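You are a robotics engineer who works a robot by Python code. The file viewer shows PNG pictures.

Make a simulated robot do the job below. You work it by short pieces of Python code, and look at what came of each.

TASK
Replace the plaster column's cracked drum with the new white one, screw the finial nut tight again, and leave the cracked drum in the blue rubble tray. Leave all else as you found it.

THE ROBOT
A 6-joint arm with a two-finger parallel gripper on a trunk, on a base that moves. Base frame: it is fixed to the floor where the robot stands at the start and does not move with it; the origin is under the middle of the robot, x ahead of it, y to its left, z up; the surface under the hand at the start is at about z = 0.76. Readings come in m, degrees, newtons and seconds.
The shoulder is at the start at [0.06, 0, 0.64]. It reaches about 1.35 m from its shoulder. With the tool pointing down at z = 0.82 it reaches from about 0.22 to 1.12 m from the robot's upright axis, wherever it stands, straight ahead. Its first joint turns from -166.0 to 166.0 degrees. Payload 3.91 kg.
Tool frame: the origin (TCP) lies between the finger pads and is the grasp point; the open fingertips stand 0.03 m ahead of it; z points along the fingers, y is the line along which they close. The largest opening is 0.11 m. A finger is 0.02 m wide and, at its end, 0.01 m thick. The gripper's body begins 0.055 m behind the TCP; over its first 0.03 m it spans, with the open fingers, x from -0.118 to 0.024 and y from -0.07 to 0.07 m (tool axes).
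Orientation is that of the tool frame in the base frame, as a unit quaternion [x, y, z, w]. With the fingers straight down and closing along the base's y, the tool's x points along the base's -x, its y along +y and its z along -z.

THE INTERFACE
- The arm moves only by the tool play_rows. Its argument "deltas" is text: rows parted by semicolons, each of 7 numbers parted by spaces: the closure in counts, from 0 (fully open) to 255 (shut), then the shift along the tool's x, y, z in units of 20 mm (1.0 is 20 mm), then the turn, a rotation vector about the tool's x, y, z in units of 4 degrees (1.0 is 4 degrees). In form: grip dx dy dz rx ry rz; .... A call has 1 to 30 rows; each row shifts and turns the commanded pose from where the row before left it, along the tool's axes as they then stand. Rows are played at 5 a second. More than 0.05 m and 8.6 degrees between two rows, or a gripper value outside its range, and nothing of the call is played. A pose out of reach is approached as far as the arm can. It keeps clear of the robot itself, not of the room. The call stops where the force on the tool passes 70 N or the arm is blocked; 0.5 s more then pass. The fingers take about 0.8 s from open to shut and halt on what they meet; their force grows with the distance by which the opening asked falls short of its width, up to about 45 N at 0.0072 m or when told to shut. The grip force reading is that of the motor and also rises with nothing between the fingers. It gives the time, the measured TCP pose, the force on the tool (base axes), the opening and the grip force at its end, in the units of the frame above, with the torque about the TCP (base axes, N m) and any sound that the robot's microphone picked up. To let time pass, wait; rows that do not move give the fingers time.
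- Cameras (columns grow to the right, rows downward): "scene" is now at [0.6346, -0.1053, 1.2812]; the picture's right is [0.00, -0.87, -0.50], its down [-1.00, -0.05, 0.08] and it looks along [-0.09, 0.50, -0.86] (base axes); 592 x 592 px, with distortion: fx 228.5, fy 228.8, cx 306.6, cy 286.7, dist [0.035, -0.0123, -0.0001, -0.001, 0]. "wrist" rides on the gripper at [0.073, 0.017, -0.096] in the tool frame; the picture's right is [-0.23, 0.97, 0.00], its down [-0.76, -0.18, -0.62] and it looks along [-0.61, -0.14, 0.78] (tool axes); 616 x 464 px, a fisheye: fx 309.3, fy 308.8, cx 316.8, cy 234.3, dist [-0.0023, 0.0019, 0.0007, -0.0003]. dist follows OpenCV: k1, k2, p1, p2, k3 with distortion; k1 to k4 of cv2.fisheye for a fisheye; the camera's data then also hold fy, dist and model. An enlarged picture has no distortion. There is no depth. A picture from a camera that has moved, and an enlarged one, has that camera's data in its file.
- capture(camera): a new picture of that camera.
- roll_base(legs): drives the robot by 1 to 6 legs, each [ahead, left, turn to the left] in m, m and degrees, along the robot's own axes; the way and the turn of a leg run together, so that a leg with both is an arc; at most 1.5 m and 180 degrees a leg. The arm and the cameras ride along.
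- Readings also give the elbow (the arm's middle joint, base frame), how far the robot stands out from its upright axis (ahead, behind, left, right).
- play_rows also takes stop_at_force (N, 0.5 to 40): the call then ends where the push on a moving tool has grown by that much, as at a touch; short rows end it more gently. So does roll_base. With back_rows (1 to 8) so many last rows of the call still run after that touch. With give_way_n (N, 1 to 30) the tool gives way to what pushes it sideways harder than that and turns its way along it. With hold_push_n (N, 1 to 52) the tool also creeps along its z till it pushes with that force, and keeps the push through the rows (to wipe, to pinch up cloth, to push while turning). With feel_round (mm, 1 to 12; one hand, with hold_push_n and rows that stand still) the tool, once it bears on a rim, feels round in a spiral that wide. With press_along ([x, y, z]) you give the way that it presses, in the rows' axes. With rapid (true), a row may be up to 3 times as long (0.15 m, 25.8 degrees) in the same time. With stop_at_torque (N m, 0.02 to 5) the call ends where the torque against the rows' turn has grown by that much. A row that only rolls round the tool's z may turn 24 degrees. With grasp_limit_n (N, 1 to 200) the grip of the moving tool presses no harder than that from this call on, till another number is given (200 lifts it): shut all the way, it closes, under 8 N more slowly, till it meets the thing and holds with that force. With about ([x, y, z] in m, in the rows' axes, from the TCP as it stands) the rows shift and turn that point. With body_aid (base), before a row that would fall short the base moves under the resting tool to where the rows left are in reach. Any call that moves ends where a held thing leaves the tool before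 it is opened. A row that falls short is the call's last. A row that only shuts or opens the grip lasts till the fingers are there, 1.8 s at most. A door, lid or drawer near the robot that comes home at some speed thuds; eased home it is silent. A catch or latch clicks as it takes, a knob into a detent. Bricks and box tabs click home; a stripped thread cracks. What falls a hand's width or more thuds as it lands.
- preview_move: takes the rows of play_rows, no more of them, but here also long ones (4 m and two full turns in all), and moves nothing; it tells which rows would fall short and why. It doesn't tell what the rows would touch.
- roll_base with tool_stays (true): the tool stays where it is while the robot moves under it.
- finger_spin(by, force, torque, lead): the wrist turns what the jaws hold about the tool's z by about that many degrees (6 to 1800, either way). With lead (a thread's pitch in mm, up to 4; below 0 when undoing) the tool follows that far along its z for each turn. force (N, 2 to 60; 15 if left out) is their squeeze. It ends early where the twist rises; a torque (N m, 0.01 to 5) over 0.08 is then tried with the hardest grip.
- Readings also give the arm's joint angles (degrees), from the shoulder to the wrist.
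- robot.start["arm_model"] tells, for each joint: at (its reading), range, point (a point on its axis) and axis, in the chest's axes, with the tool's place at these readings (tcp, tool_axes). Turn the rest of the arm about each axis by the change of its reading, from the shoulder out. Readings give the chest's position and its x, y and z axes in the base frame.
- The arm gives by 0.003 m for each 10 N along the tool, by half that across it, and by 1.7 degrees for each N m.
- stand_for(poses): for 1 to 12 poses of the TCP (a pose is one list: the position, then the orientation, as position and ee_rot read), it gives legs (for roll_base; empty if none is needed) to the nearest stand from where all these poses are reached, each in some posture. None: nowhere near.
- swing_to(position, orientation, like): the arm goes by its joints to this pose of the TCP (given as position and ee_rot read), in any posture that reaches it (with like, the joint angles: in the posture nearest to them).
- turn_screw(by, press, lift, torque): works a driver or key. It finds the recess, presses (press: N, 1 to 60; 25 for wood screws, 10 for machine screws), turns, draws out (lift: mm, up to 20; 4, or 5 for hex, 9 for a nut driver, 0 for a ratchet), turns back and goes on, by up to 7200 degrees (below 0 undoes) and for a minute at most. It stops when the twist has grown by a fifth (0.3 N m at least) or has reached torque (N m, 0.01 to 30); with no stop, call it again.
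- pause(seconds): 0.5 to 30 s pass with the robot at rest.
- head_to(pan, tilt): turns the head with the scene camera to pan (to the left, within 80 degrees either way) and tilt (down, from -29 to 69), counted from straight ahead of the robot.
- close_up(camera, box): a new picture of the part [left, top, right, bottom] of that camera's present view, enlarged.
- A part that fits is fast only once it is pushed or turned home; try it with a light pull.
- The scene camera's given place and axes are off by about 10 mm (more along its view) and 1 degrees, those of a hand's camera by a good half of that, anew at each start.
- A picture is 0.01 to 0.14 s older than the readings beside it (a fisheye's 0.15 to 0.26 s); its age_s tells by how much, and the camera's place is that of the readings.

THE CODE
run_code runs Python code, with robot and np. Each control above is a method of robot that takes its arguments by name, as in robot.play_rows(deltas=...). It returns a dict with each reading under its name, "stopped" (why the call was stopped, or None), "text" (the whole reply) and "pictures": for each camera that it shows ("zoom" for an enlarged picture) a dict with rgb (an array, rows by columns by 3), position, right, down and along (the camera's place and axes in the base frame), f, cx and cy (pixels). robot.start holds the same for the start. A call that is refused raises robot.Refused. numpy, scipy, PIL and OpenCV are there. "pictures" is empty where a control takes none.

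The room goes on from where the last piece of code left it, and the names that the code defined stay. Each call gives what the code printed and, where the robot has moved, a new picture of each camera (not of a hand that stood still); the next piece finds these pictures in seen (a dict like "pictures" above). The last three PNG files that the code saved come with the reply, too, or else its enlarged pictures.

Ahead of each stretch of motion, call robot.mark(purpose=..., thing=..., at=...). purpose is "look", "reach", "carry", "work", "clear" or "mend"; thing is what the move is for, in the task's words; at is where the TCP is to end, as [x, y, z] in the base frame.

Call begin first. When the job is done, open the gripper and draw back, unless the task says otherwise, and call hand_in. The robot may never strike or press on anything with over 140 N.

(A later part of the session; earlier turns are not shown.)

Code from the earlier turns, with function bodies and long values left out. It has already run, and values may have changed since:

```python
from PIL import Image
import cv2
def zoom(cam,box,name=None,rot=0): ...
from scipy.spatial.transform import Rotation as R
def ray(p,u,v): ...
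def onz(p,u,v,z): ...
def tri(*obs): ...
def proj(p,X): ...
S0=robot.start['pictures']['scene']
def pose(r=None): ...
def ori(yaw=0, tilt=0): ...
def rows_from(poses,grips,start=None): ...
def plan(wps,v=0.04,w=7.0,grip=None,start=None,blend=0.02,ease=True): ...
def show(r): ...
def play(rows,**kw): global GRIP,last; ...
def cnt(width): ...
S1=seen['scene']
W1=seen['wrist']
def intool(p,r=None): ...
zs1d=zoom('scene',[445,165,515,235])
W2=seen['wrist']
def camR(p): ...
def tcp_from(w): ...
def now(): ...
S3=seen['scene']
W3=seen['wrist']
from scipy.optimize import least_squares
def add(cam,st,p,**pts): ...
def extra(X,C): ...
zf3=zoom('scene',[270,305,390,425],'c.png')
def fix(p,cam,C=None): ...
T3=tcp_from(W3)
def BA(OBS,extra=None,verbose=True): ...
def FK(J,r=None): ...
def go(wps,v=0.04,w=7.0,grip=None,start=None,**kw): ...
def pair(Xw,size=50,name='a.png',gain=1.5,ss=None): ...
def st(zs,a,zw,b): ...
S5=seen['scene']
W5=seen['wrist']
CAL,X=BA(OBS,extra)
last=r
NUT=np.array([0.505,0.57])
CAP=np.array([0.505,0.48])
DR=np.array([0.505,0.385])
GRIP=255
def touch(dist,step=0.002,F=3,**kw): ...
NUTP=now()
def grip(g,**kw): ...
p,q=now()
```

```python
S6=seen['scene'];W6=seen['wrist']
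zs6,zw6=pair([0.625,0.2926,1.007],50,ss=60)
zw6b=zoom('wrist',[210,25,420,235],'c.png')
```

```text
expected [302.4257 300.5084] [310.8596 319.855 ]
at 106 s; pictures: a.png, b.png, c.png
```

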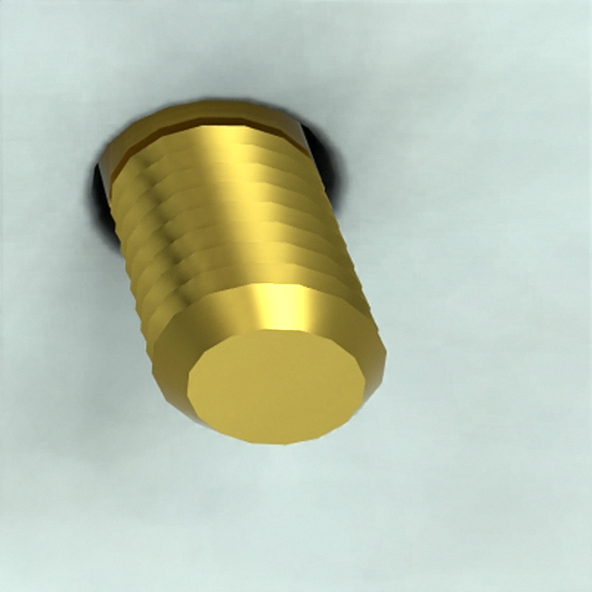

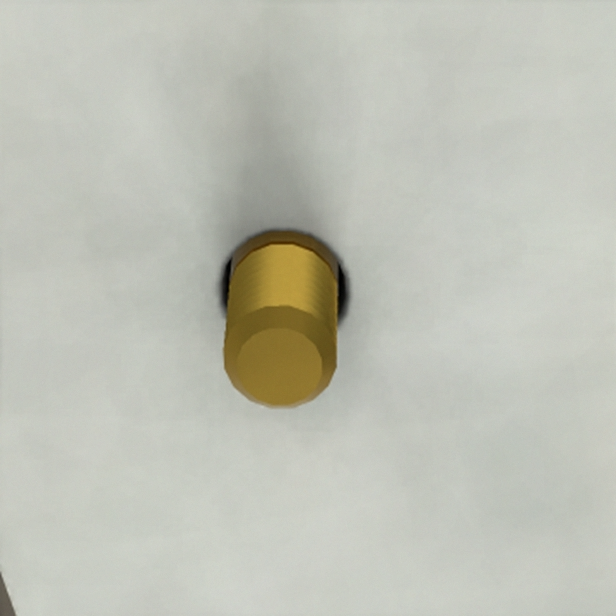

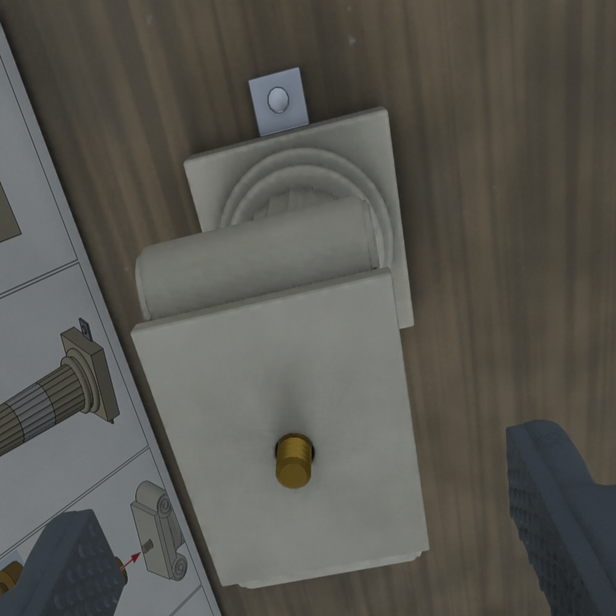

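```python
ROD,t=st(zs6,(276,386),zw6,(279,366))
f=fix(zw6,'w');print('rod d',np.linalg.norm(onz(f,224,358,ROD[2]-.001)-onz(f,337,358,ROD[2]-.001)),'hole d',np.linalg.norm(onz(f,221,287,1.003)-onz(f,351,289,1.003)))
f=fix(zw6b,'w');c=[onz(f,*uv,1.003) for uv in [(131,333),(389,275),(429,550),(222,586)]];print(c,np.mean(c,0))
for a,b in ((0,3),(1,2)): d=c[b]-c[a];print(np.degrees(np.arctan2(d[1],d[0])))
c=[onz(f,*uv,0.784) for uv in [(184,162),(388,110),(414,326)]];print(c);d=c[2]-c[1];print(np.degrees(np.arctan2(d[1],d[0])))
```

```text
world [0.6253 0.2924 1.0124] tool [0.0025 0.0004 0.0431] [0.0021, 0.0021]
rod d 0.007990085634891574 hole d 0.009515222284056032
[array([0.6593, 0.2633, 1.003 ]), array([0.6053, 0.2551, 1.003 ]), array([0.5948, 0.3209, 1.003 ]), array([0.6491, 0.3293, 1.003 ])] [0.6271 0.2921 1.003 ]
98.80351849743315
99.07262554788322
[array([0.6793, 0.2539, 0.784 ]), array([0.5894, 0.2402, 0.784 ]), array([0.5761, 0.33  , 0.784 ])]
98.46582038627855
at 106 s; pictures: none, as the robot has not moved
```

```python
r=go([([0.6266,0.2922,1.0145],ori(98.9))],v=0.02,grip=cnt(0.07))
r=grip(255,grasp_limit_n=25)
CAPG=now();print(CAPG[0],CAPG[1].apply([0,0,1]))
zs7,zw7=pair(ROD,50,ss=90)
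```

```text
t 107.4 pos [0.626  0.292  1.0141] z [ 0.002  -0.0069 -1.    ] yaw 98.8 F [-0.1, -0.7, 0.8] T [0.03, -0.03, -0.02] w 0.0702 gf 0.1 J [-27.4, 3.7, 0.0, 91.9, -0.4, 84.4, -71.3] stopped None
  cam-tcp [0.6266 0.292  1.0153] [-0.0013 -0.0034 -1.    ] yaw 98.84
t 108.7 pos [0.6259 0.291  1.0139] z [ 0.0017 -0.0041 -1.    ] yaw 98.9 F [-1.1, -0.6, -0.8] T [-0.02, 0.06, 0.0] w 0.0558 gf 22.5 J [-27.3, 3.6, 0.0, 92.1, -0.3, 84.1, -71.4] stopped None
[0.6249 0.2929 1.0142] [ 0.0014  0.     -1.    ]
expected [297.1594 295.0192] [310.6385 314.1081]
at 109 s; pictures: scene, wrist, a.png, b.png
```

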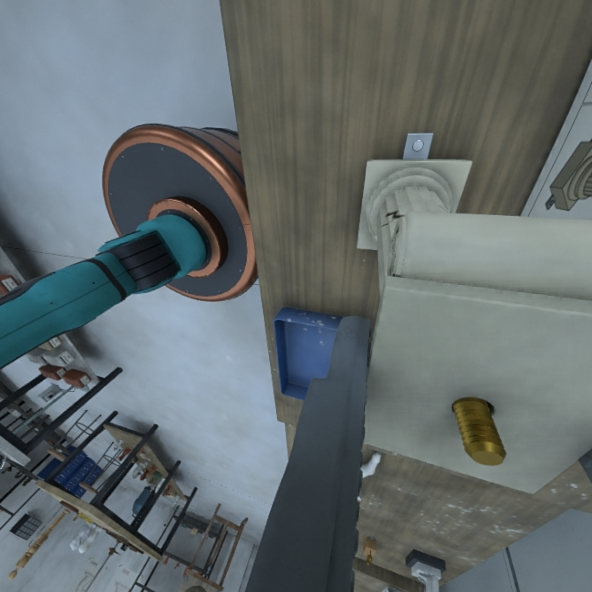

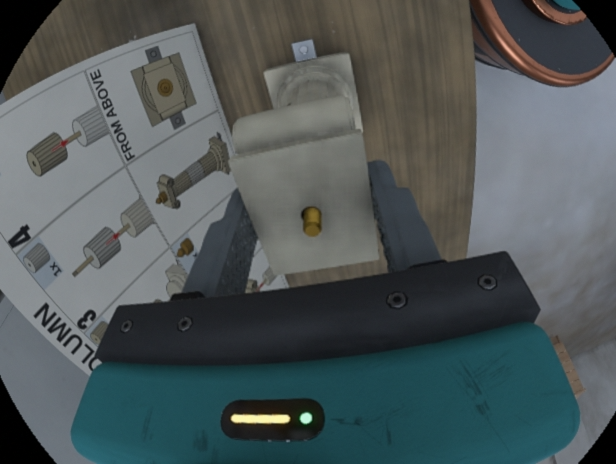

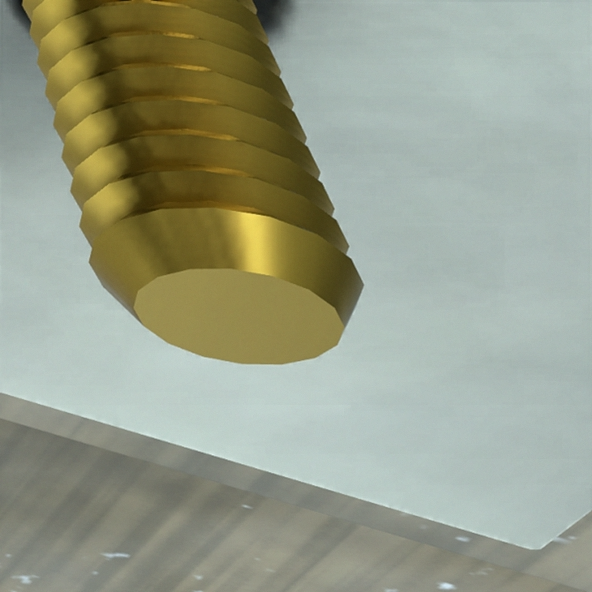

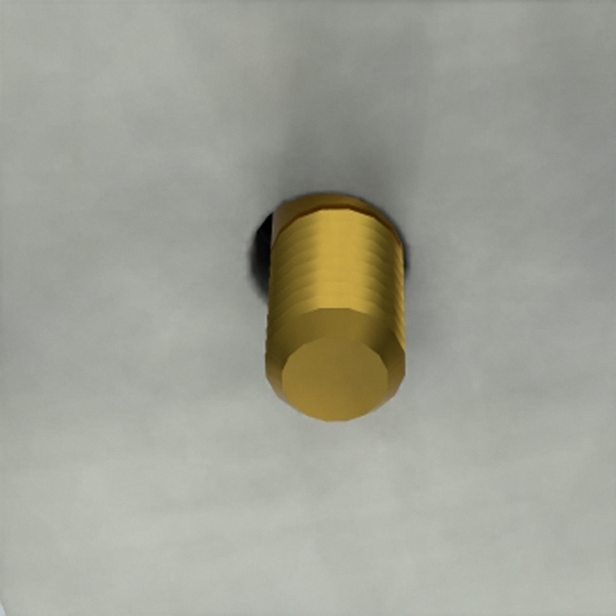

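```python
st(zs7,(238,316),zw7,(335,378))
W7=seen['wrist'];S7=seen['scene']
robot.mark(purpose='carry',thing='capital',at=[*CAP,0.803])
p,q=now()
r=go([(p+[-0.0006,0,0.006],q),(p+[-0.0006,0,0.058],q)],v=0.005,stop_at_force=12)
```

```text
world [0.6229 0.2941 1.0151] tool [-0.0014  0.0018 -0.0009] [0.0013, 0.0013]
t 111.7 pos [0.6266 0.2917 1.0717] z [ 0.0017 -0.0041 -1.    ] yaw 98.9 F [-0.6, 0.4, -1.8] T [0.04, -0.02, -0.04] w 0.0558 gf 22.2 J [-27.4, 3.8, 0.0, 85.6, -0.3, 90.4, -71.4] stopped None
  cam-tcp [0.6256 0.2926 1.073 ] [ 0.0005 -0.001  -1.    ] yaw 98.86
at 112 s; pictures: scene, wrist
```

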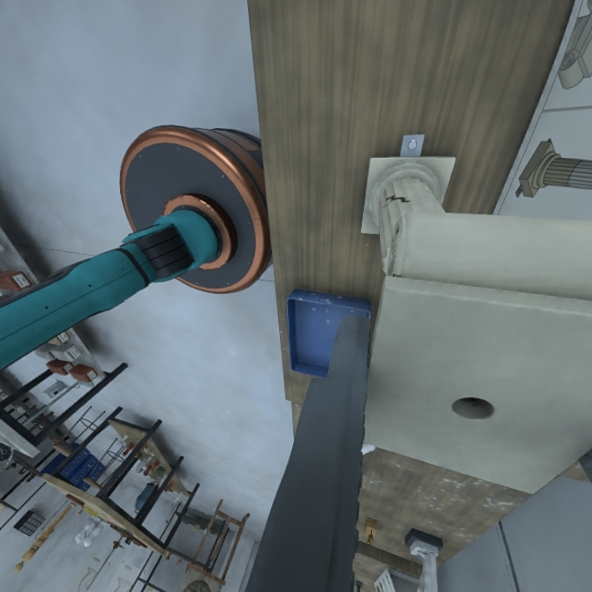

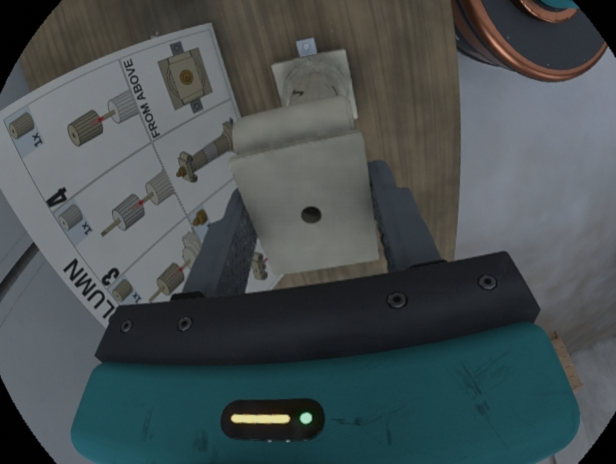

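```python
W8=seen['wrist'];S8=seen['scene'];CAPUP=now();CAPUP_r=last
zw8=zoom('wrist',[255,25,375,145]);zw8h=zoom('wrist',[286,190,336,240])
p,q=now()
r=go([([0.56,0.39,1.078],ori(98.9)),([*CAP,0.90],ori(98.9)),([*CAP,0.813],ori(98.9))])
r=touch(0.024)
Image.fromarray(zw8['rgb']).save('a.png')
```

```text
t 114.7 pos [0.5041 0.4774 0.8108] z [ 0.0017 -0.0041 -1.    ] yaw 98.9 F [-0.1, 0.1, -1.5] T [-0.01, 0.02, -0.05] w 0.0558 gf 22.0 J [-47.2, 8.8, 0.0, 107.3, -0.3, 63.8, -51.4] stopped None
  cam-tcp [0.5035 0.4766 0.8106] [ 0.0017  0.0002 -1.    ] yaw 98.92
t 116.8 pos [0.5044 0.4767 0.8015] z [ 0.0017 -0.0041 -1.    ] yaw 98.9 F [0.6, 0.2, -0.2] T [0.03, 0.02, -0.05] w 0.0558 gf 21.9 J [-47.1, 9.3, 0.0, 107.9, -0.3, 62.8, -51.5] stopped stopped in row 8: the force on the tool changed by as much as was asked; the commanded pose now lies on the row's line, as far along as the tool got
  cam-tcp [0.5055 0.479  0.8026]
at 117 s; pictures: scene, wrist, a.png
```

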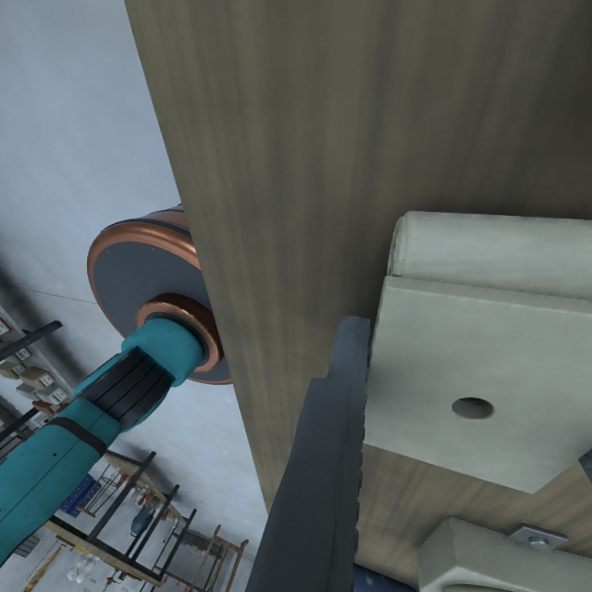

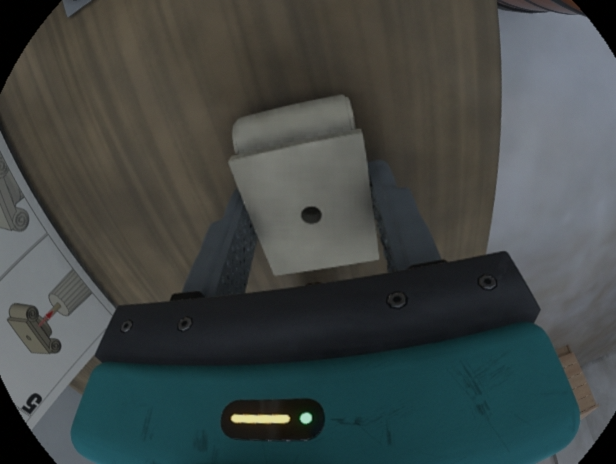

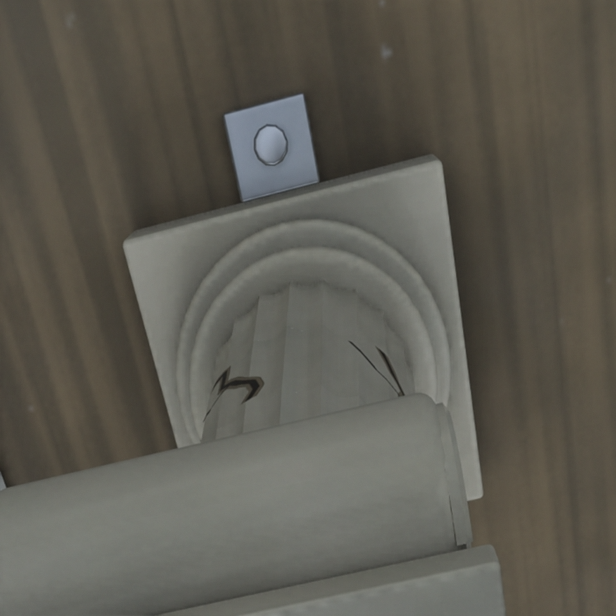

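```python
def avg():
    p,q=now();p2,q2=pose();return (p+p2+[0,0,0.0008])/2,q*R.from_rotvec((q.inv()*q2).as_rotvec()/2)
def go(wps,v=0.04,w=7.0,grip=None,start=None,**kw):
    rows,g=plan(wps,v,w,grip,start=start or avg());r=play(rows,**kw);p,q=now();y=q.apply([0,1,0]);print('  cam-tcp',p,q.apply([0,0,1]),'yaw %.2f'%np.degrees(np.arctan2(-y[0],y[1])));return r
CAPP=avg()
robot.mark(purpose='clear',thing='capital',at=list(CAPP[0]+[0,0,0.05]))
grip(cnt(0.075))
robot.mark(purpose='reach',thing='top drum',at=[0.625,0.2926,0.973])
p,q=avg()
r=go([(p+[0,0,0.06],q),([0.55,0.42,1.04],ori(98.8)),([0.625,0.2926,1.06],ori(98.8)),([0.625,0.2926,1.02],ori(98.8))])
W9=robot.capture(camera='wrist')['pictures']['wrist']
zs9,zw9=pair([0.625,0.2926,0.992],150,ss=260)
```

```text
t 117.4 pos [0.5044 0.4764 0.8011] z [ 0.0004 -0.0056 -1.    ] yaw 98.9 F [0.3, 0.6, -0.2] T [0.01, -0.02, -0.02] w 0.0748 gf 0.1 J [-47.1, 9.3, 0.0, 107.9, -0.3, 62.8, -51.5] stopped None
t 120.6 pos [0.6247 0.2932 1.0184] z [-0.0013 -0.0015 -1.    ] yaw 98.8 F [-0.3, 0.4, -0.9] T [-0.01, 0.0, -0.04] w 0.0748 gf 0.2 J [-27.6, 3.6, 0.0, 91.4, -0.1, 84.8, -71.2] stopped None
  cam-tcp [0.6242 0.2962 1.0198] [-0.002  0.001 -1.   ] yaw 98.88
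expected [298.0497 296.9109] [311.3729 326.1621]
at 121 s; pictures: scene, wrist, a.png, b.png
```

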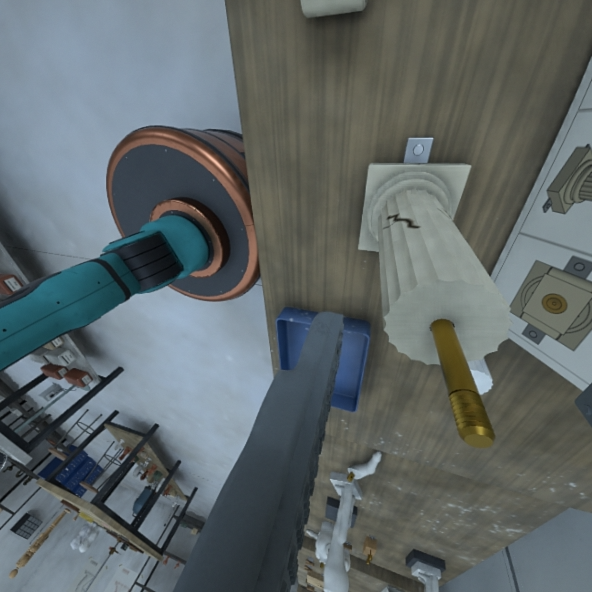

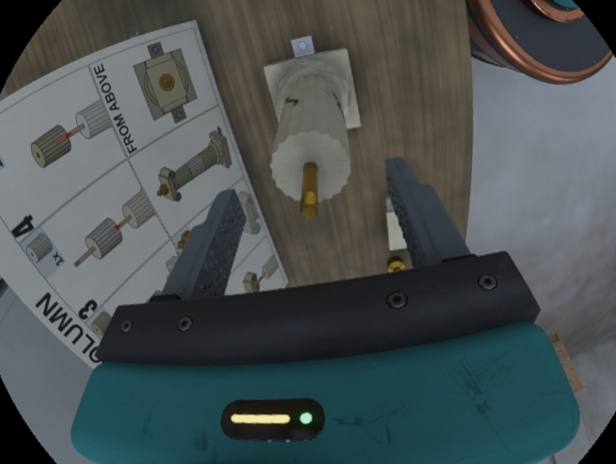

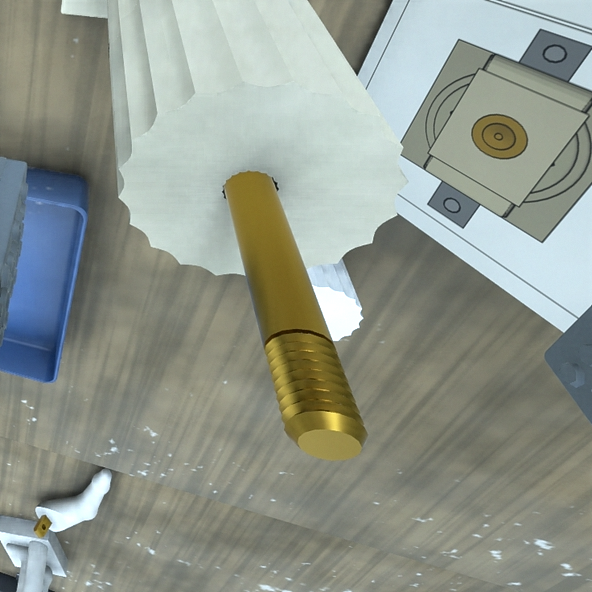

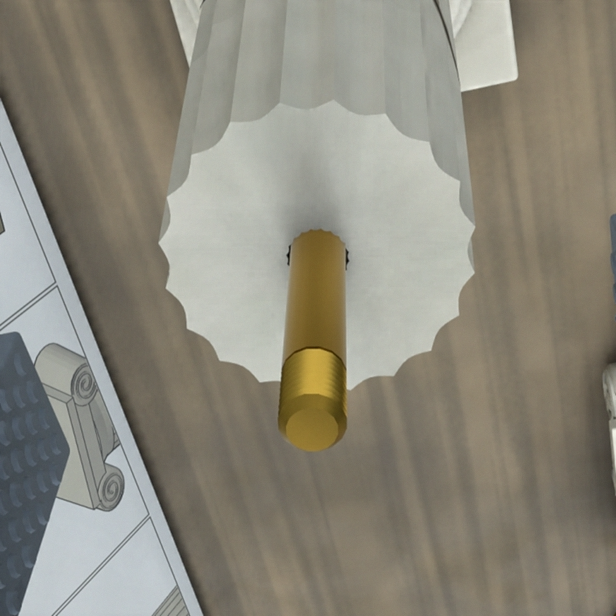

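```python
def totool(p,T):
    q=dict(p);q['position']=T[1].inv().apply(p['position']-T[0])
    q['right'],q['down'],q['along']=T[1].inv().apply([p['right'],p['down'],p['along']]);return q
SREF=totool(fix(zf3,'s'),T3);WREF=totool(fix(W3,'w'),T3)
PIV=np.array([-0.087,0,-0.131])
def withpose(p,ref):
    q=dict(p)
    for k in ('position','right','down','along'): q[k]=ref[k]
    return q
def wt(p): return withpose(p,WREF)
def headfit(z,uv,width):
    def mk(a):
        Rr=R.from_rotvec(a[0]*np.array([1,0,0])+a[1]*SREF['right'])
        return dict(position=PIV+Rr.apply(SREF['position']-PIV),right=Rr.apply(SREF['right']),down=Rr.apply(SREF['down']),along=Rr.apply(SREF['along']))
    s=least_squares(lambda a:proj(withpose(z,mk(a)),[-0.0094,width/2+0.0004,0.0304])-uv,[0,0]);print('head delta deg',np.degrees(s.x));return mk(s.x)
def fingerzoom(name='c.png'):
    u,v=proj(withpose(S3,SREF),[-0.0094,last['grip_width']/2+0.0004,0.0304]).astype(int)
    return zoom('scene',[int(u)-40,int(v)-40,int(u)+40,int(v)+40],name)
zf9=fingerzoom()
```

```text
at 121 s; pictures: c.png
```

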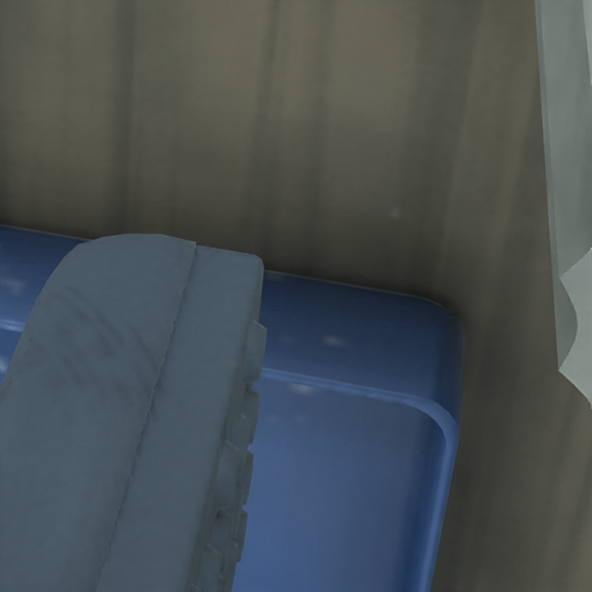

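```python
H9=headfit(zf9,(263,257),0.0748);headfit(zf3,(430,85),0.0695)
def st2(zs,H,a,zw,b):
    x,e=tri((withpose(zs,H),*a),(wt(zw),*b));p,q=avg();print('tool',x,e,'world',p+q.apply(x));return x
a=st2(zs9,H9,(329,445),zw9,(311,430));b=st2(zs9,H9,(251,188),zw9,(318,258))
f=wt(zw9)
for uv in [(159,243),(165,289),(474,269),(473,224),(334,100),(280,103),(386,114),(231,121)]:
    v=onz(f,*uv,b[2])-b;print(np.linalg.norm(v),np.degrees(np.arctan2(v[1],v[0])))
print(np.linalg.norm(onz(f,286,256,b[2])-onz(f,350,259,b[2])))
print(avg()[1].inv().apply([0,0,-1]),(b-a)/np.linalg.norm(b-a))
```

```text
head delta deg [ 0.6738 -0.6338]
head delta deg [-0.1392  0.0186]
tool [ 0.0034 -0.0007  0.004 ] [0.001, 0.001] world [0.6256 0.2915 1.0155]
tool [ 0.0027 -0.001   0.0485] [0.001, 0.001] world [0.6258 0.2922 0.971 ]
0.021410189044084663 -70.2692758404953
0.02148709410643096 -89.28394464300705
0.022943537901412916 105.09398325536529
0.023016775983650085 88.08785173391539
0.02287833705023625 20.444378365816544
0.022565949050876513 2.7773335303366578
0.02311105320703774 37.8950744090763
0.022367420587177136 -14.826734959798982
0.008992524905099488
[-0.     -0.0017  1.    ] [-0.0156 -0.0075  0.9999]
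at 121 s; pictures: none, as the robot has not moved
```

```python
p,q=avg()
r=go([(p+q.apply([0.0028,-0.0004,0.0455]),ori(105))],v=0.02,grip=cnt(0.06))
r=grip(255,grasp_limit_n=25)
DRG=avg();print(DRG[0])
zs10,zw10=pair([0.625,0.2926,0.99],150,ss=260)
```

```text
t 121.8 pos [0.626  0.2891 0.9719] z [ 0.0068  0.0023 -1.    ] yaw 105.0 F [-0.2, -0.2, 0.0] T [-0.01, 0.03, 0.01] w 0.0597 gf 0.1 J [-27.2, 3.7, 0.0, 96.1, 0.0, 79.7, -77.7] stopped None
  cam-tcp [0.6256 0.2905 0.9734] [ 0.0038  0.0068 -1.    ] yaw 104.94
t 123.0 pos [0.626  0.2893 0.9714] z [ 0.0012  0.0016 -1.    ] yaw 105.0 F [-1.3, 0.0, -0.2] T [-0.03, 0.04, 0.02] w 0.0474 gf 21.4 J [-27.2, 3.8, 0.0, 96.1, 0.0, 79.9, -77.7] stopped None
[0.6257 0.2904 0.973 ]
expected [440.2802 506.0102] [310.7686 302.1028]
at 123 s; pictures: scene, wrist, a.png, b.png
```

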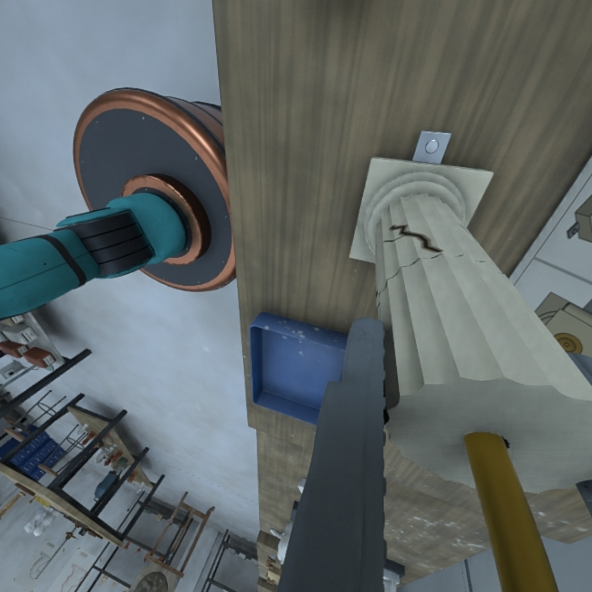

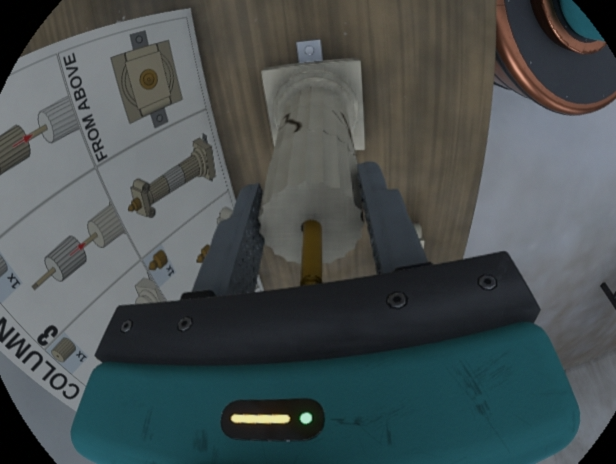

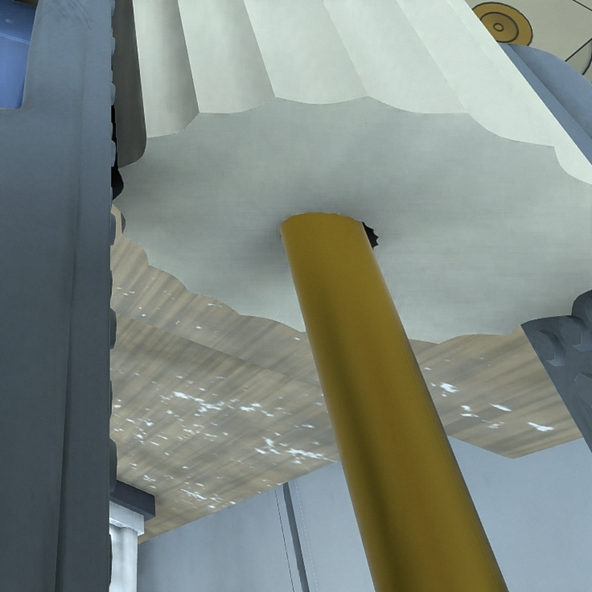

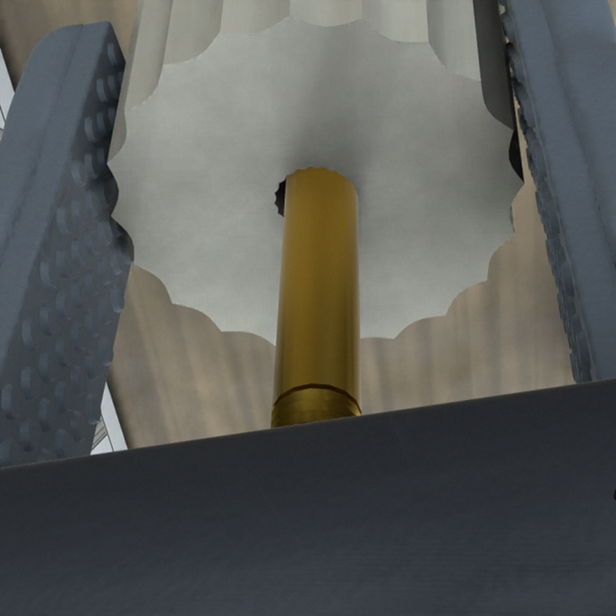

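```python
W10=seen['wrist'];S10=seen['scene']
robot.mark(purpose='carry',thing='top drum',at=[*DR,0.817])
p,q=avg()
r=go([(p+[-0.0007,0,0.005],q),(p+[-0.0007,0,0.116],q)],v=0.005,stop_at_force=12)
DRUP=avg();print(DRUP[0])
```

```text
t 128.5 pos [0.625  0.2882 1.0901] z [ 0.0012  0.0016 -1.    ] yaw 105.0 F [-0.1, 0.2, -0.7] T [0.02, 0.02, -0.02] w 0.047 gf 21.5 J [-27.2, 3.8, 0.0, 83.7, -0.1, 92.2, -77.8] stopped None
  cam-tcp [0.6252 0.2913 1.0907] [ 0.0013  0.0043 -1.    ] yaw 104.98
[0.6251 0.2897 1.0908]
at 129 s; pictures: scene, wrist
```

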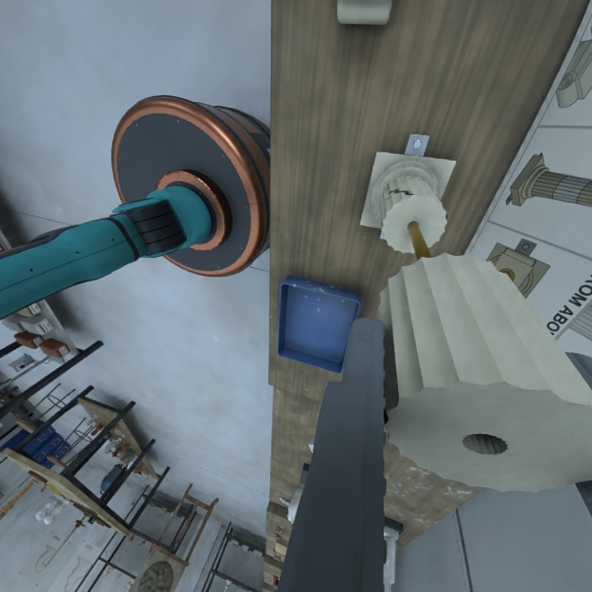

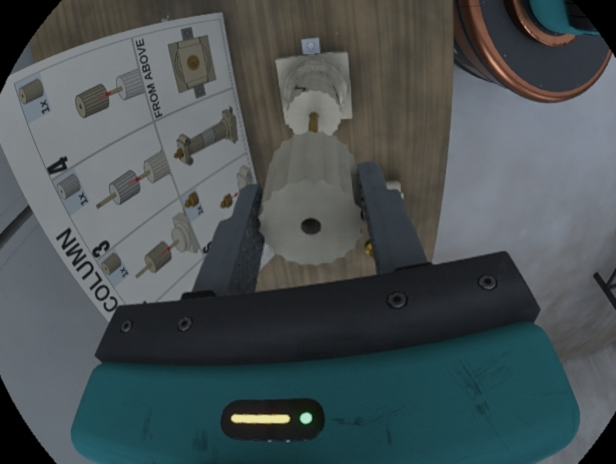

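```python
W11=seen['wrist'];S11=seen['scene']
zw11=zoom('wrist',[255,30,375,150],'a.png');zs11=zoom('scene',[345,125,495,275],'b.png');zw11h=zoom('wrist',[240,125,390,275])
DR=np.array([0.497,0.375])
robot.mark(purpose='carry',thing='top drum',at=[*DR,0.817])
r=go([([0.55,0.345,1.09],ori(105)),([*DR,1.0],ori(105)),([*DR,0.828],ori(105))])
r=touch(0.024)
```

```text
t 131.3 pos [0.4957 0.3744 0.8281] z [ 0.0028  0.0004 -1.    ] yaw 105.0 F [-0.1, 0.6, -1.2] T [0.02, 0.0, -0.01] w 0.047 gf 21.0 J [-40.7, 1.2, 0.0, 114.6, -0.1, 63.9, -64.2] stopped None
  cam-tcp [0.4962 0.3759 0.829 ] [-0.0004  0.003  -1.    ] yaw 105.06
t 133.5 pos [0.4966 0.3733 0.8151] z [ 0.0012  0.0016 -1.    ] yaw 105.0 F [0.4, 0.0, -0.8] T [0.0, 0.01, 0.0] w 0.047 gf 21.4 J [-40.6, 1.7, 0.0, 115.4, -0.1, 62.6, -64.2] stopped stopped in row 9: the force on the tool changed by as much as was asked; the commanded pose now lies on the row's line, as far along as the tool got
  cam-tcp [0.4972 0.3739 0.8163]
at 133 s; pictures: scene, wrist, a.png, b.png
```

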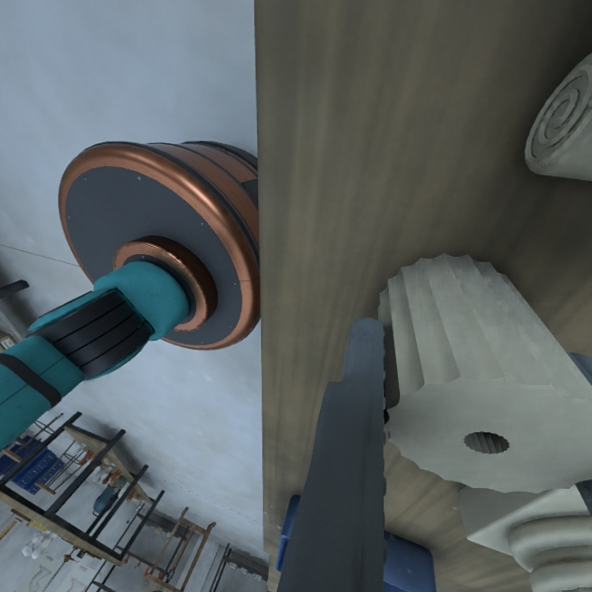

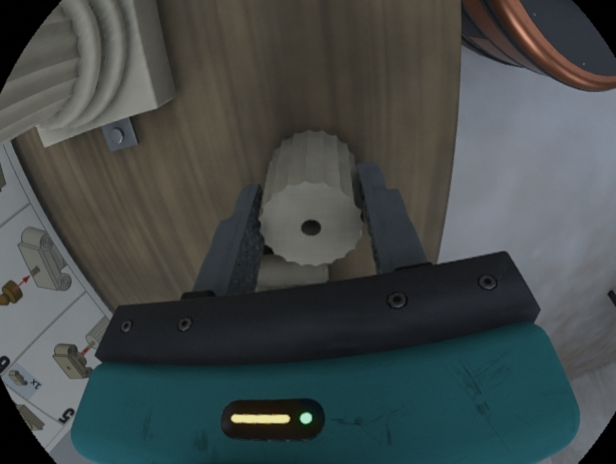

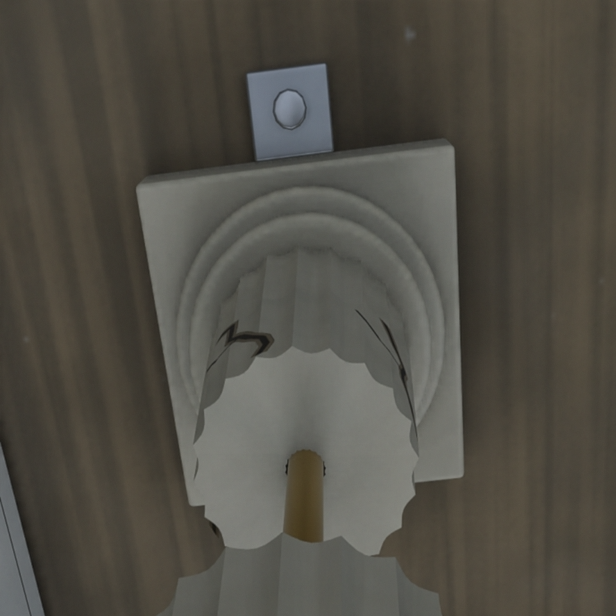

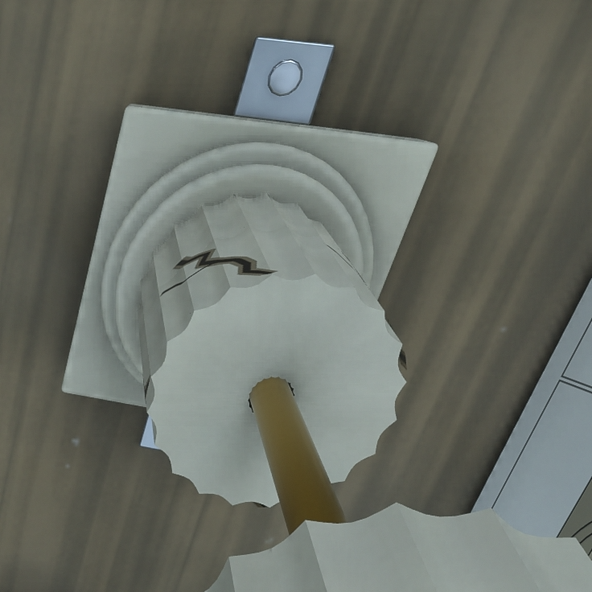

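```python
DRP=avg();print(DRP[0])
F=lambda p,c:fix(p,c)
TR={'pp':tri((F(S0,'s'),333,264),(F(S1,'s'),456,288),(F(W1,'w'),348,113),(F(W2,'w'),204,107),(F(W5,'w'),451,50),(F(S5,'s'),273,224)),
'mp':tri((F(S0,'s'),341,326),(F(S1,'s'),459,380),(F(W1,'w'),323,26),(F(W2,'w'),172,13),(F(W5,'w'),485,155),(F(S5,'s'),217,86)),
'mm':tri((F(S0,'s'),436,325),(F(W1,'w'),201,69),(F(W2,'w'),70,69),(F(W5,'w'),591,118),(F(S5,'s'),103,145)),
'pm':tri((F(S0,'s'),428,250),(F(W1,'w'),235,147),(F(W2,'w'),100,147),(F(W5,'w'),577,18),(F(S5,'s'),162,247))}
for k,v in TR.items(): print(k,v)
f=F(zs1d,'s');c=onz(f,304,259,0.8147)
for uv in [(368,94),(425,108),(469,136),(497,178),(506,228),(307,98),(247,117),(195,149),(241,418),(302,418),(360,403),(118,287)]:
    v=onz(f,*uv,0.8147)-c;print('top r %.4f az %.1f'%(np.linalg.norm(v),np.degrees(np.arctan2(v[1],v[0]))%18))
for uv in [(90,354),(98,398),(121,434),(159,462),(206,477),(260,478),(316,465)]:
    v=(onz(f,*uv,0.7597)-c)[:2];print('bottom r %.4f az %.1f'%(np.linalg.norm(v),np.degrees(np.arctan2(v[1],v[0]))%18))
f=F(zw11,'w');c=onz(f,306,469,0.916);print(c)
for uv in [(293,347),(329,348),(363,360),(390,387),(256,358),(226,378),(419,458),(194,443)]:
    v=onz(f,*uv,0.916)-c;print('cracked r %.4f az %.1f'%(np.linalg.norm(v),np.degrees(np.arctan2(v[1],v[0]))%18))
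```

```text
[0.4969 0.3736 0.8161]
pp (array([0.6385, 0.1234, 0.7821]), [0.0025, 0.0022, 0.0027, 0.0011, 0.0016, 0.0029])
mp (array([0.4925, 0.1006, 0.7913]), [0.0016, 0.0004, 0.0022, 0.0036, 0.0016, 0.0063])
mm (array([ 0.5206, -0.0943,  0.7929]), [0.0033, 0.0011, 0.0038, 0.0043, 0.0033])
pm (array([ 0.6653, -0.0747,  0.7929]), [0.0018, 0.0017, 0.0016, 0.0008, 0.0038])
top r 0.0253 az 6.5
top r 0.0253 az 6.0
top r 0.0253 az 6.4
top r 0.0253 az 6.4
top r 0.0253 az 6.4
top r 0.0252 az 6.5
top r 0.0253 az 6.7
top r 0.0253 az 6.4
top r 0.0254 az 6.1
top r 0.0253 az 6.8
top r 0.0252 az 6.2
top r 0.0253 az 6.2
bottom r 0.0272 az 6.2
bottom r 0.0271 az 6.5
bottom r 0.0270 az 6.1
bottom r 0.0270 az 6.6
bottom r 0.0270 az 6.4
bottom r 0.0270 az 6.4
bottom r 0.0271 az 6.4
[0.6256 0.2954 0.916 ]
cracked r 0.0250 az 8.6
cracked r 0.0251 az 9.2
cracked r 0.0254 az 10.0
cracked r 0.0249 az 9.9
cracked r 0.0250 az 9.4
cracked r 0.0253 az 8.8
cracked r 0.0252 az 8.1
cracked r 0.0253 az 8.1
at 133 s; pictures: none, as the robot has not moved
```

```python
AX=np.array([0.6252,0.2922]);TZ=0.7595
def cyl(c,r,z0,z1): return np.array([[c[0]+r*np.cos(a),c[1]+r*np.sin(a),z] for a in np.linspace(0,6.28,16) for z in np.linspace(z0,z1,max(2,int((z1-z0)/0.005)))])
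def seg(a,b,n=40): return np.linspace(a,b,n)
shTR=X['shBR']+X['shTL']-X['shBL']
ENV={'rod':cyl(AX,0.004,0.9,1.015),'col':np.vstack([cyl(AX,0.028,0.8,0.916),cyl(AX,0.06,0.76,0.785)]),
'sheet':np.vstack([seg(a,b) for a,b in zip(seg(X['shBR'],shTR),seg(X['shBL'],X['shTL']))]),
'tray':np.vstack([seg([*TR[a][0][:2],0.794],[*TR[b][0][:2],0.794]) for a,b in (('pp','mp'),('mp','mm'),('mm','pm'),('pm','pp'))]),
'top':cyl(DR,0.025,TZ,0.815),'cap':cyl(CAP,0.05,TZ,0.792),'new':cyl([0.77,0.1117],0.027,TZ,0.815)}
def boxes(w): return {'f1':([-.01,w/2,-.055],[.01,w/2+.018,.03]),'f2':([-.01,-w/2-.018,-.055],[.01,-w/2,.03]),'body':([-.03,-.075,-.13],[.03,.075,-.055]),'wcam':([.048,-.01,-.125],[.098,.045,-.075]),'head':([-.19,-.07,-.17],[-.115,.07,-.035]),'neck':([-.13,-.05,-.18],[-.03,.05,-.08]),'wrist':([-.05,-.06,-.26],[.05,.06,-.13])}
def check(rows,start=None,skip=()):
    p,q=start or avg();best={}
    for row in rows.split(';'):
        v=[float(x) for x in row.split()];w=0.11*(1-v[0]/255)
        p0,q0=p,q
        for s in (0.33,0.66,1):
            p=p0+q0.apply(np.array(v[1:4])*0.02*s);q=q0*R.from_rotvec(np.radians(np.array(v[4:])*4*s))
            for n,E in ENV.items():
                if n in skip: continue
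                L=q.inv().apply(E-p)
                for b,(lo,hi) in boxes(max(w,0.05)).items():
                    d=np.linalg.norm(np.maximum(0,np.maximum(np.array(lo)-L,L-hi)),axis=1).min();best[n,b]=min(best.get((n,b),9),d)
    print(len(rows.split(';')),'rows',{k:round(float(v),3) for k,v in best.items() if v<0.04})
QC=ori(71.8,55);ZC=QC.apply([0,0,1]);GC=np.array([*AX,0.901])-0.013*ZC
p,q=avg();GRIP=cnt(0.07)
WP=[(p+[0,0,0.07],q),([0.485,0.27,0.96],ori(92,22)),([0.545,0.195,0.97],ori(77,46)),(GC-0.075*ZC,QC),(GC-0.05*ZC,QC)]
rows,g=plan(WP,grip=cnt(0.085));GRIP=255
check(rows);print(robot.preview_move(deltas=rows)['text'])
```

```text
13 rows {('rod', 'head'): 0.039, ('col', 'f1'): 0.022, ('col', 'f2'): 0.023, ('top', 'f1'): 0.011, ('top', 'f2'): 0.011}
every row is in reach
at 133 s; pictures: scene, wrist
```

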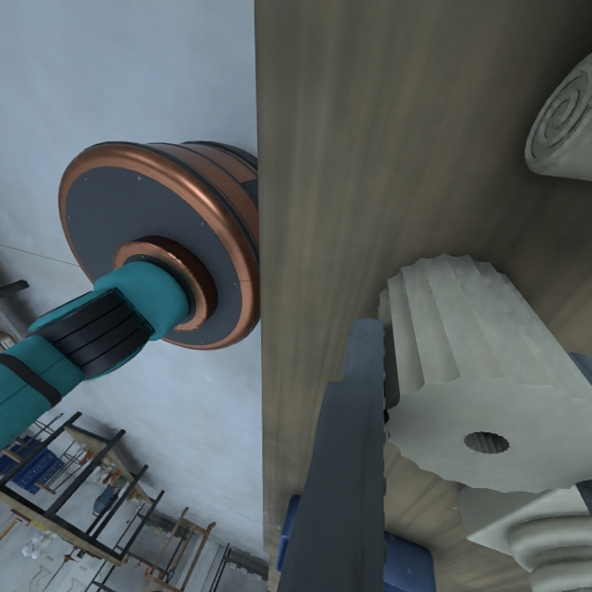

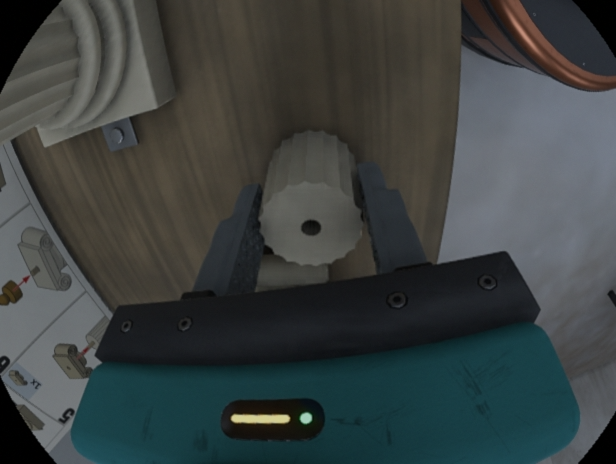

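```python
W12=seen['wrist']
robot.mark(purpose='clear',thing='top drum',at=list(DRP[0]+[0,0,0.07]))
grip(cnt(0.07))
robot.mark(purpose='reach',thing='cracked drum',at=list(GC))
r=robot.head_to(pan=0,tilt=-29);last=r;print(r['text'])
if r['head pan, tilt'][1]<-26:
    r=go(WP,v=0.035,w=6,grip=cnt(0.085))
```

```text
t 134.0 pos [0.4965 0.3738 0.8148] z [ 0.0028  0.0004 -1.    ] yaw 105.0 F [-1.2, 0.4, 0.1] T [0.02, -0.01, -0.02] w 0.07 gf 0.1 J [-40.7, 1.8, 0.0, 115.4, -0.2, 62.7, -64.2] stopped None
t: 135.7
position: [0.4964, 0.3738, 0.8148]
ee_rot: [0.793, -0.609, 0.0, 0.0]
force: [-0.1, -1.0, 0.5]
wrist_torque: [0.02, -0.01, 0.01]
grip_width: 0.07
grip_force: 0.0
joint angles: [-40.7, 1.8, 0.0, 115.4, -0.1, 62.7, -64.2]
elbow: [0.11, 0.042, 1.2319]
robot x, y, heading: [-0.0004, 0.0006, 0.2]
stands out: [0.568, 0.305, 0.54, 0.305]
chest position: [0.0608, 0.0011, 0.6401]
chest axes: [[1.0, 0.0, -0.0026], [0.0, 1.0, -0.0014], [0.0026, 0.0014, 1.0]]
head pan, tilt: [-0.1, -28.7]
t 139.3 pos [0.6099 0.2435 0.9372] z [ 0.2504  0.7766 -0.5781] yaw 72.0 F [-0.4, 0.3, -0.4] T [0.03, 0.01, 0.04] w 0.0864 gf 0.1 J [-9.6, -6.1, 0.0, 119.7, 62.5, 54.7, -95.8] stopped None
  cam-tcp [0.6097 0.244  0.9392] [ 0.2518  0.779  -0.5742] yaw 72.06
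at 139 s; pictures: scene, wrist
```

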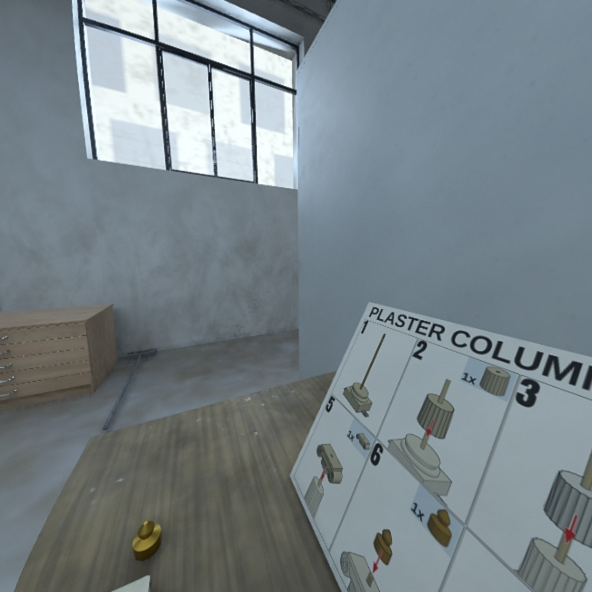

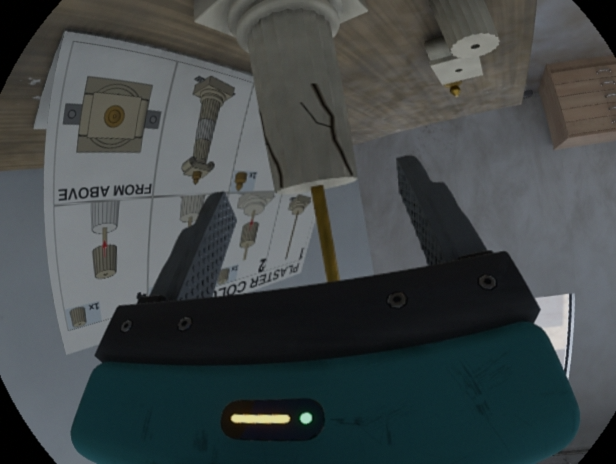

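```python
W13=seen['wrist'];T13=avg()
zw13=zoom('wrist',[200,60,430,290])
def overlay(z,pts,name='a.png',T=None,gain=1.6,scale=1):
    p,q=T or avg();im=np.clip(z['rgb']*gain,0,255).astype(np.uint8).copy()
    if scale!=1: im=cv2.resize(im,None,fx=scale,fy=scale,interpolation=cv2.INTER_CUBIC)
    for u,v in proj(wt(z),q.inv().apply(np.array(pts)-p)): cv2.circle(im,(int(round(u*scale)),int(round(v*scale))),1,(255,0,0),-1)
    Image.fromarray(im).save(name)
def ring(c,r,z,n=20,ph=8.8): return [[c[0]+r*np.cos(a),c[1]+r*np.sin(a),z] for a in np.radians(ph+np.arange(n)*360/n)]
overlay(zw13,ring(AX,0.0252,0.916)+ring(AX,0.027,0.861)+[[*AX,z] for z in np.arange(0.92,1.01,0.005)],scale=2)
```

```text
at 139 s; pictures: a.png
```

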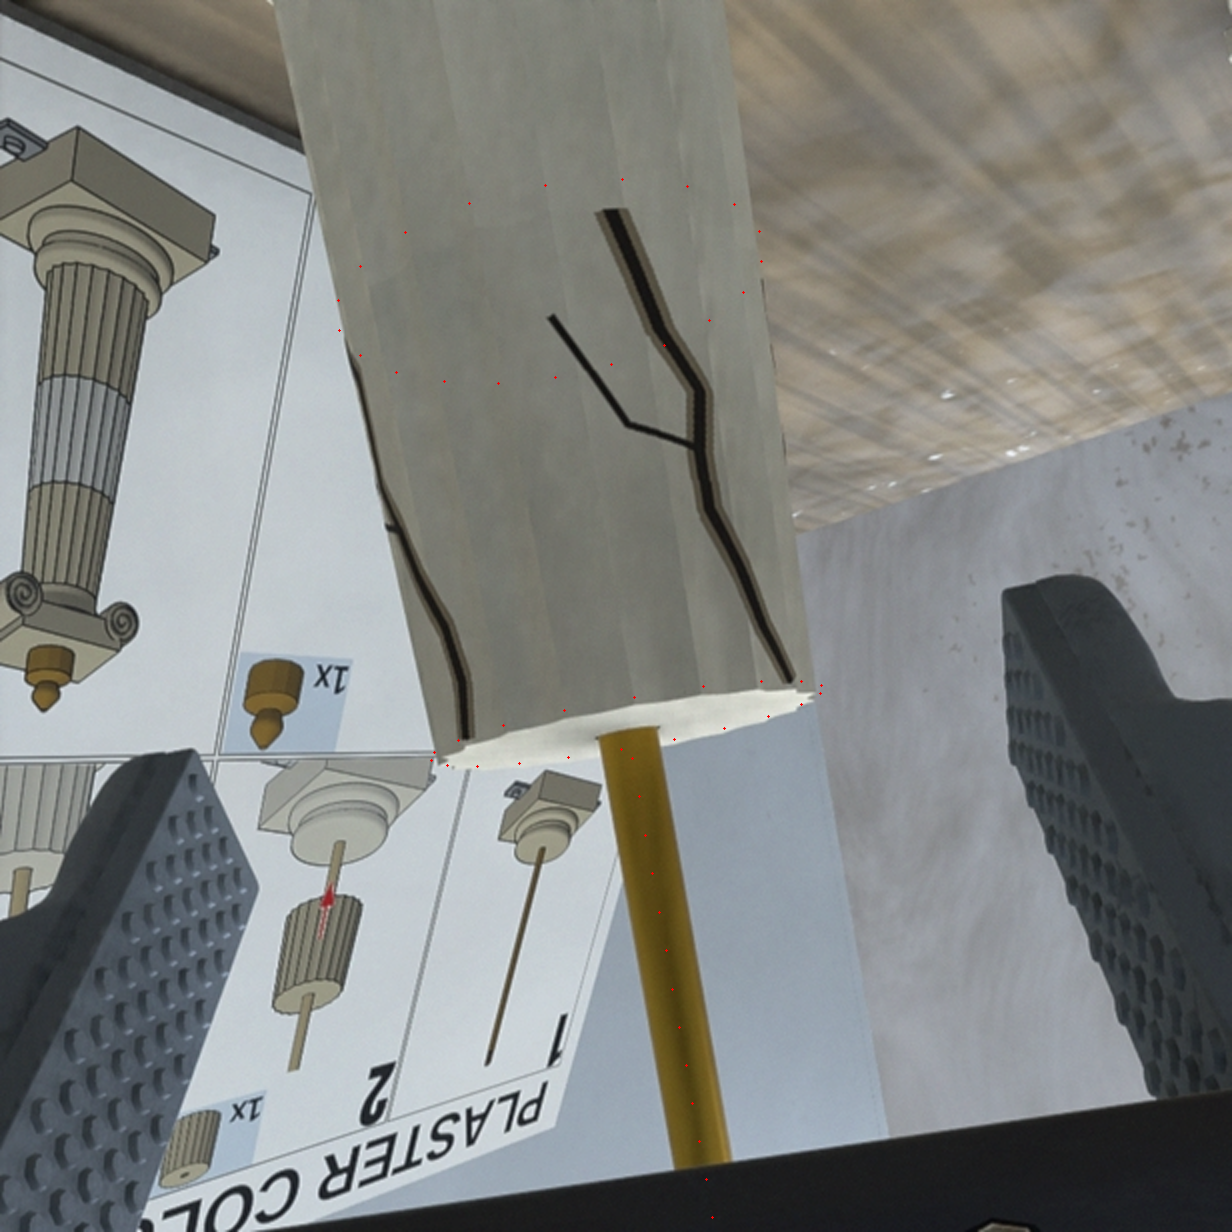

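```python
r=go([(GC,QC)],v=0.005,grip=cnt(0.07),stop_at_force=5)
W14=robot.capture(camera='wrist')['pictures']['wrist'];T14=avg()
zw14=zoom('wrist',[200,60,430,290])
overlay(zw14,ring(AX,0.0252,0.916)+ring(AX,0.027,0.861)+[[*AX,z] for z in np.arange(0.92,1.01,0.005)],scale=2)
```

```text
t 142.1 pos [0.6227 0.2814 0.9068] z [ 0.2582  0.7771 -0.574 ] yaw 71.8 F [-0.6, -0.4, 0.5] T [0.01, 0.0, 0.03] w 0.0696 gf 0.0 J [-13.5, -3.3, 0.0, 120.3, 65.8, 49.7, -98.1] stopped None
  cam-tcp [0.6224 0.2815 0.9091] [ 0.2603  0.779  -0.5704] yaw 71.71
at 142 s; pictures: scene, wrist, a.png
```

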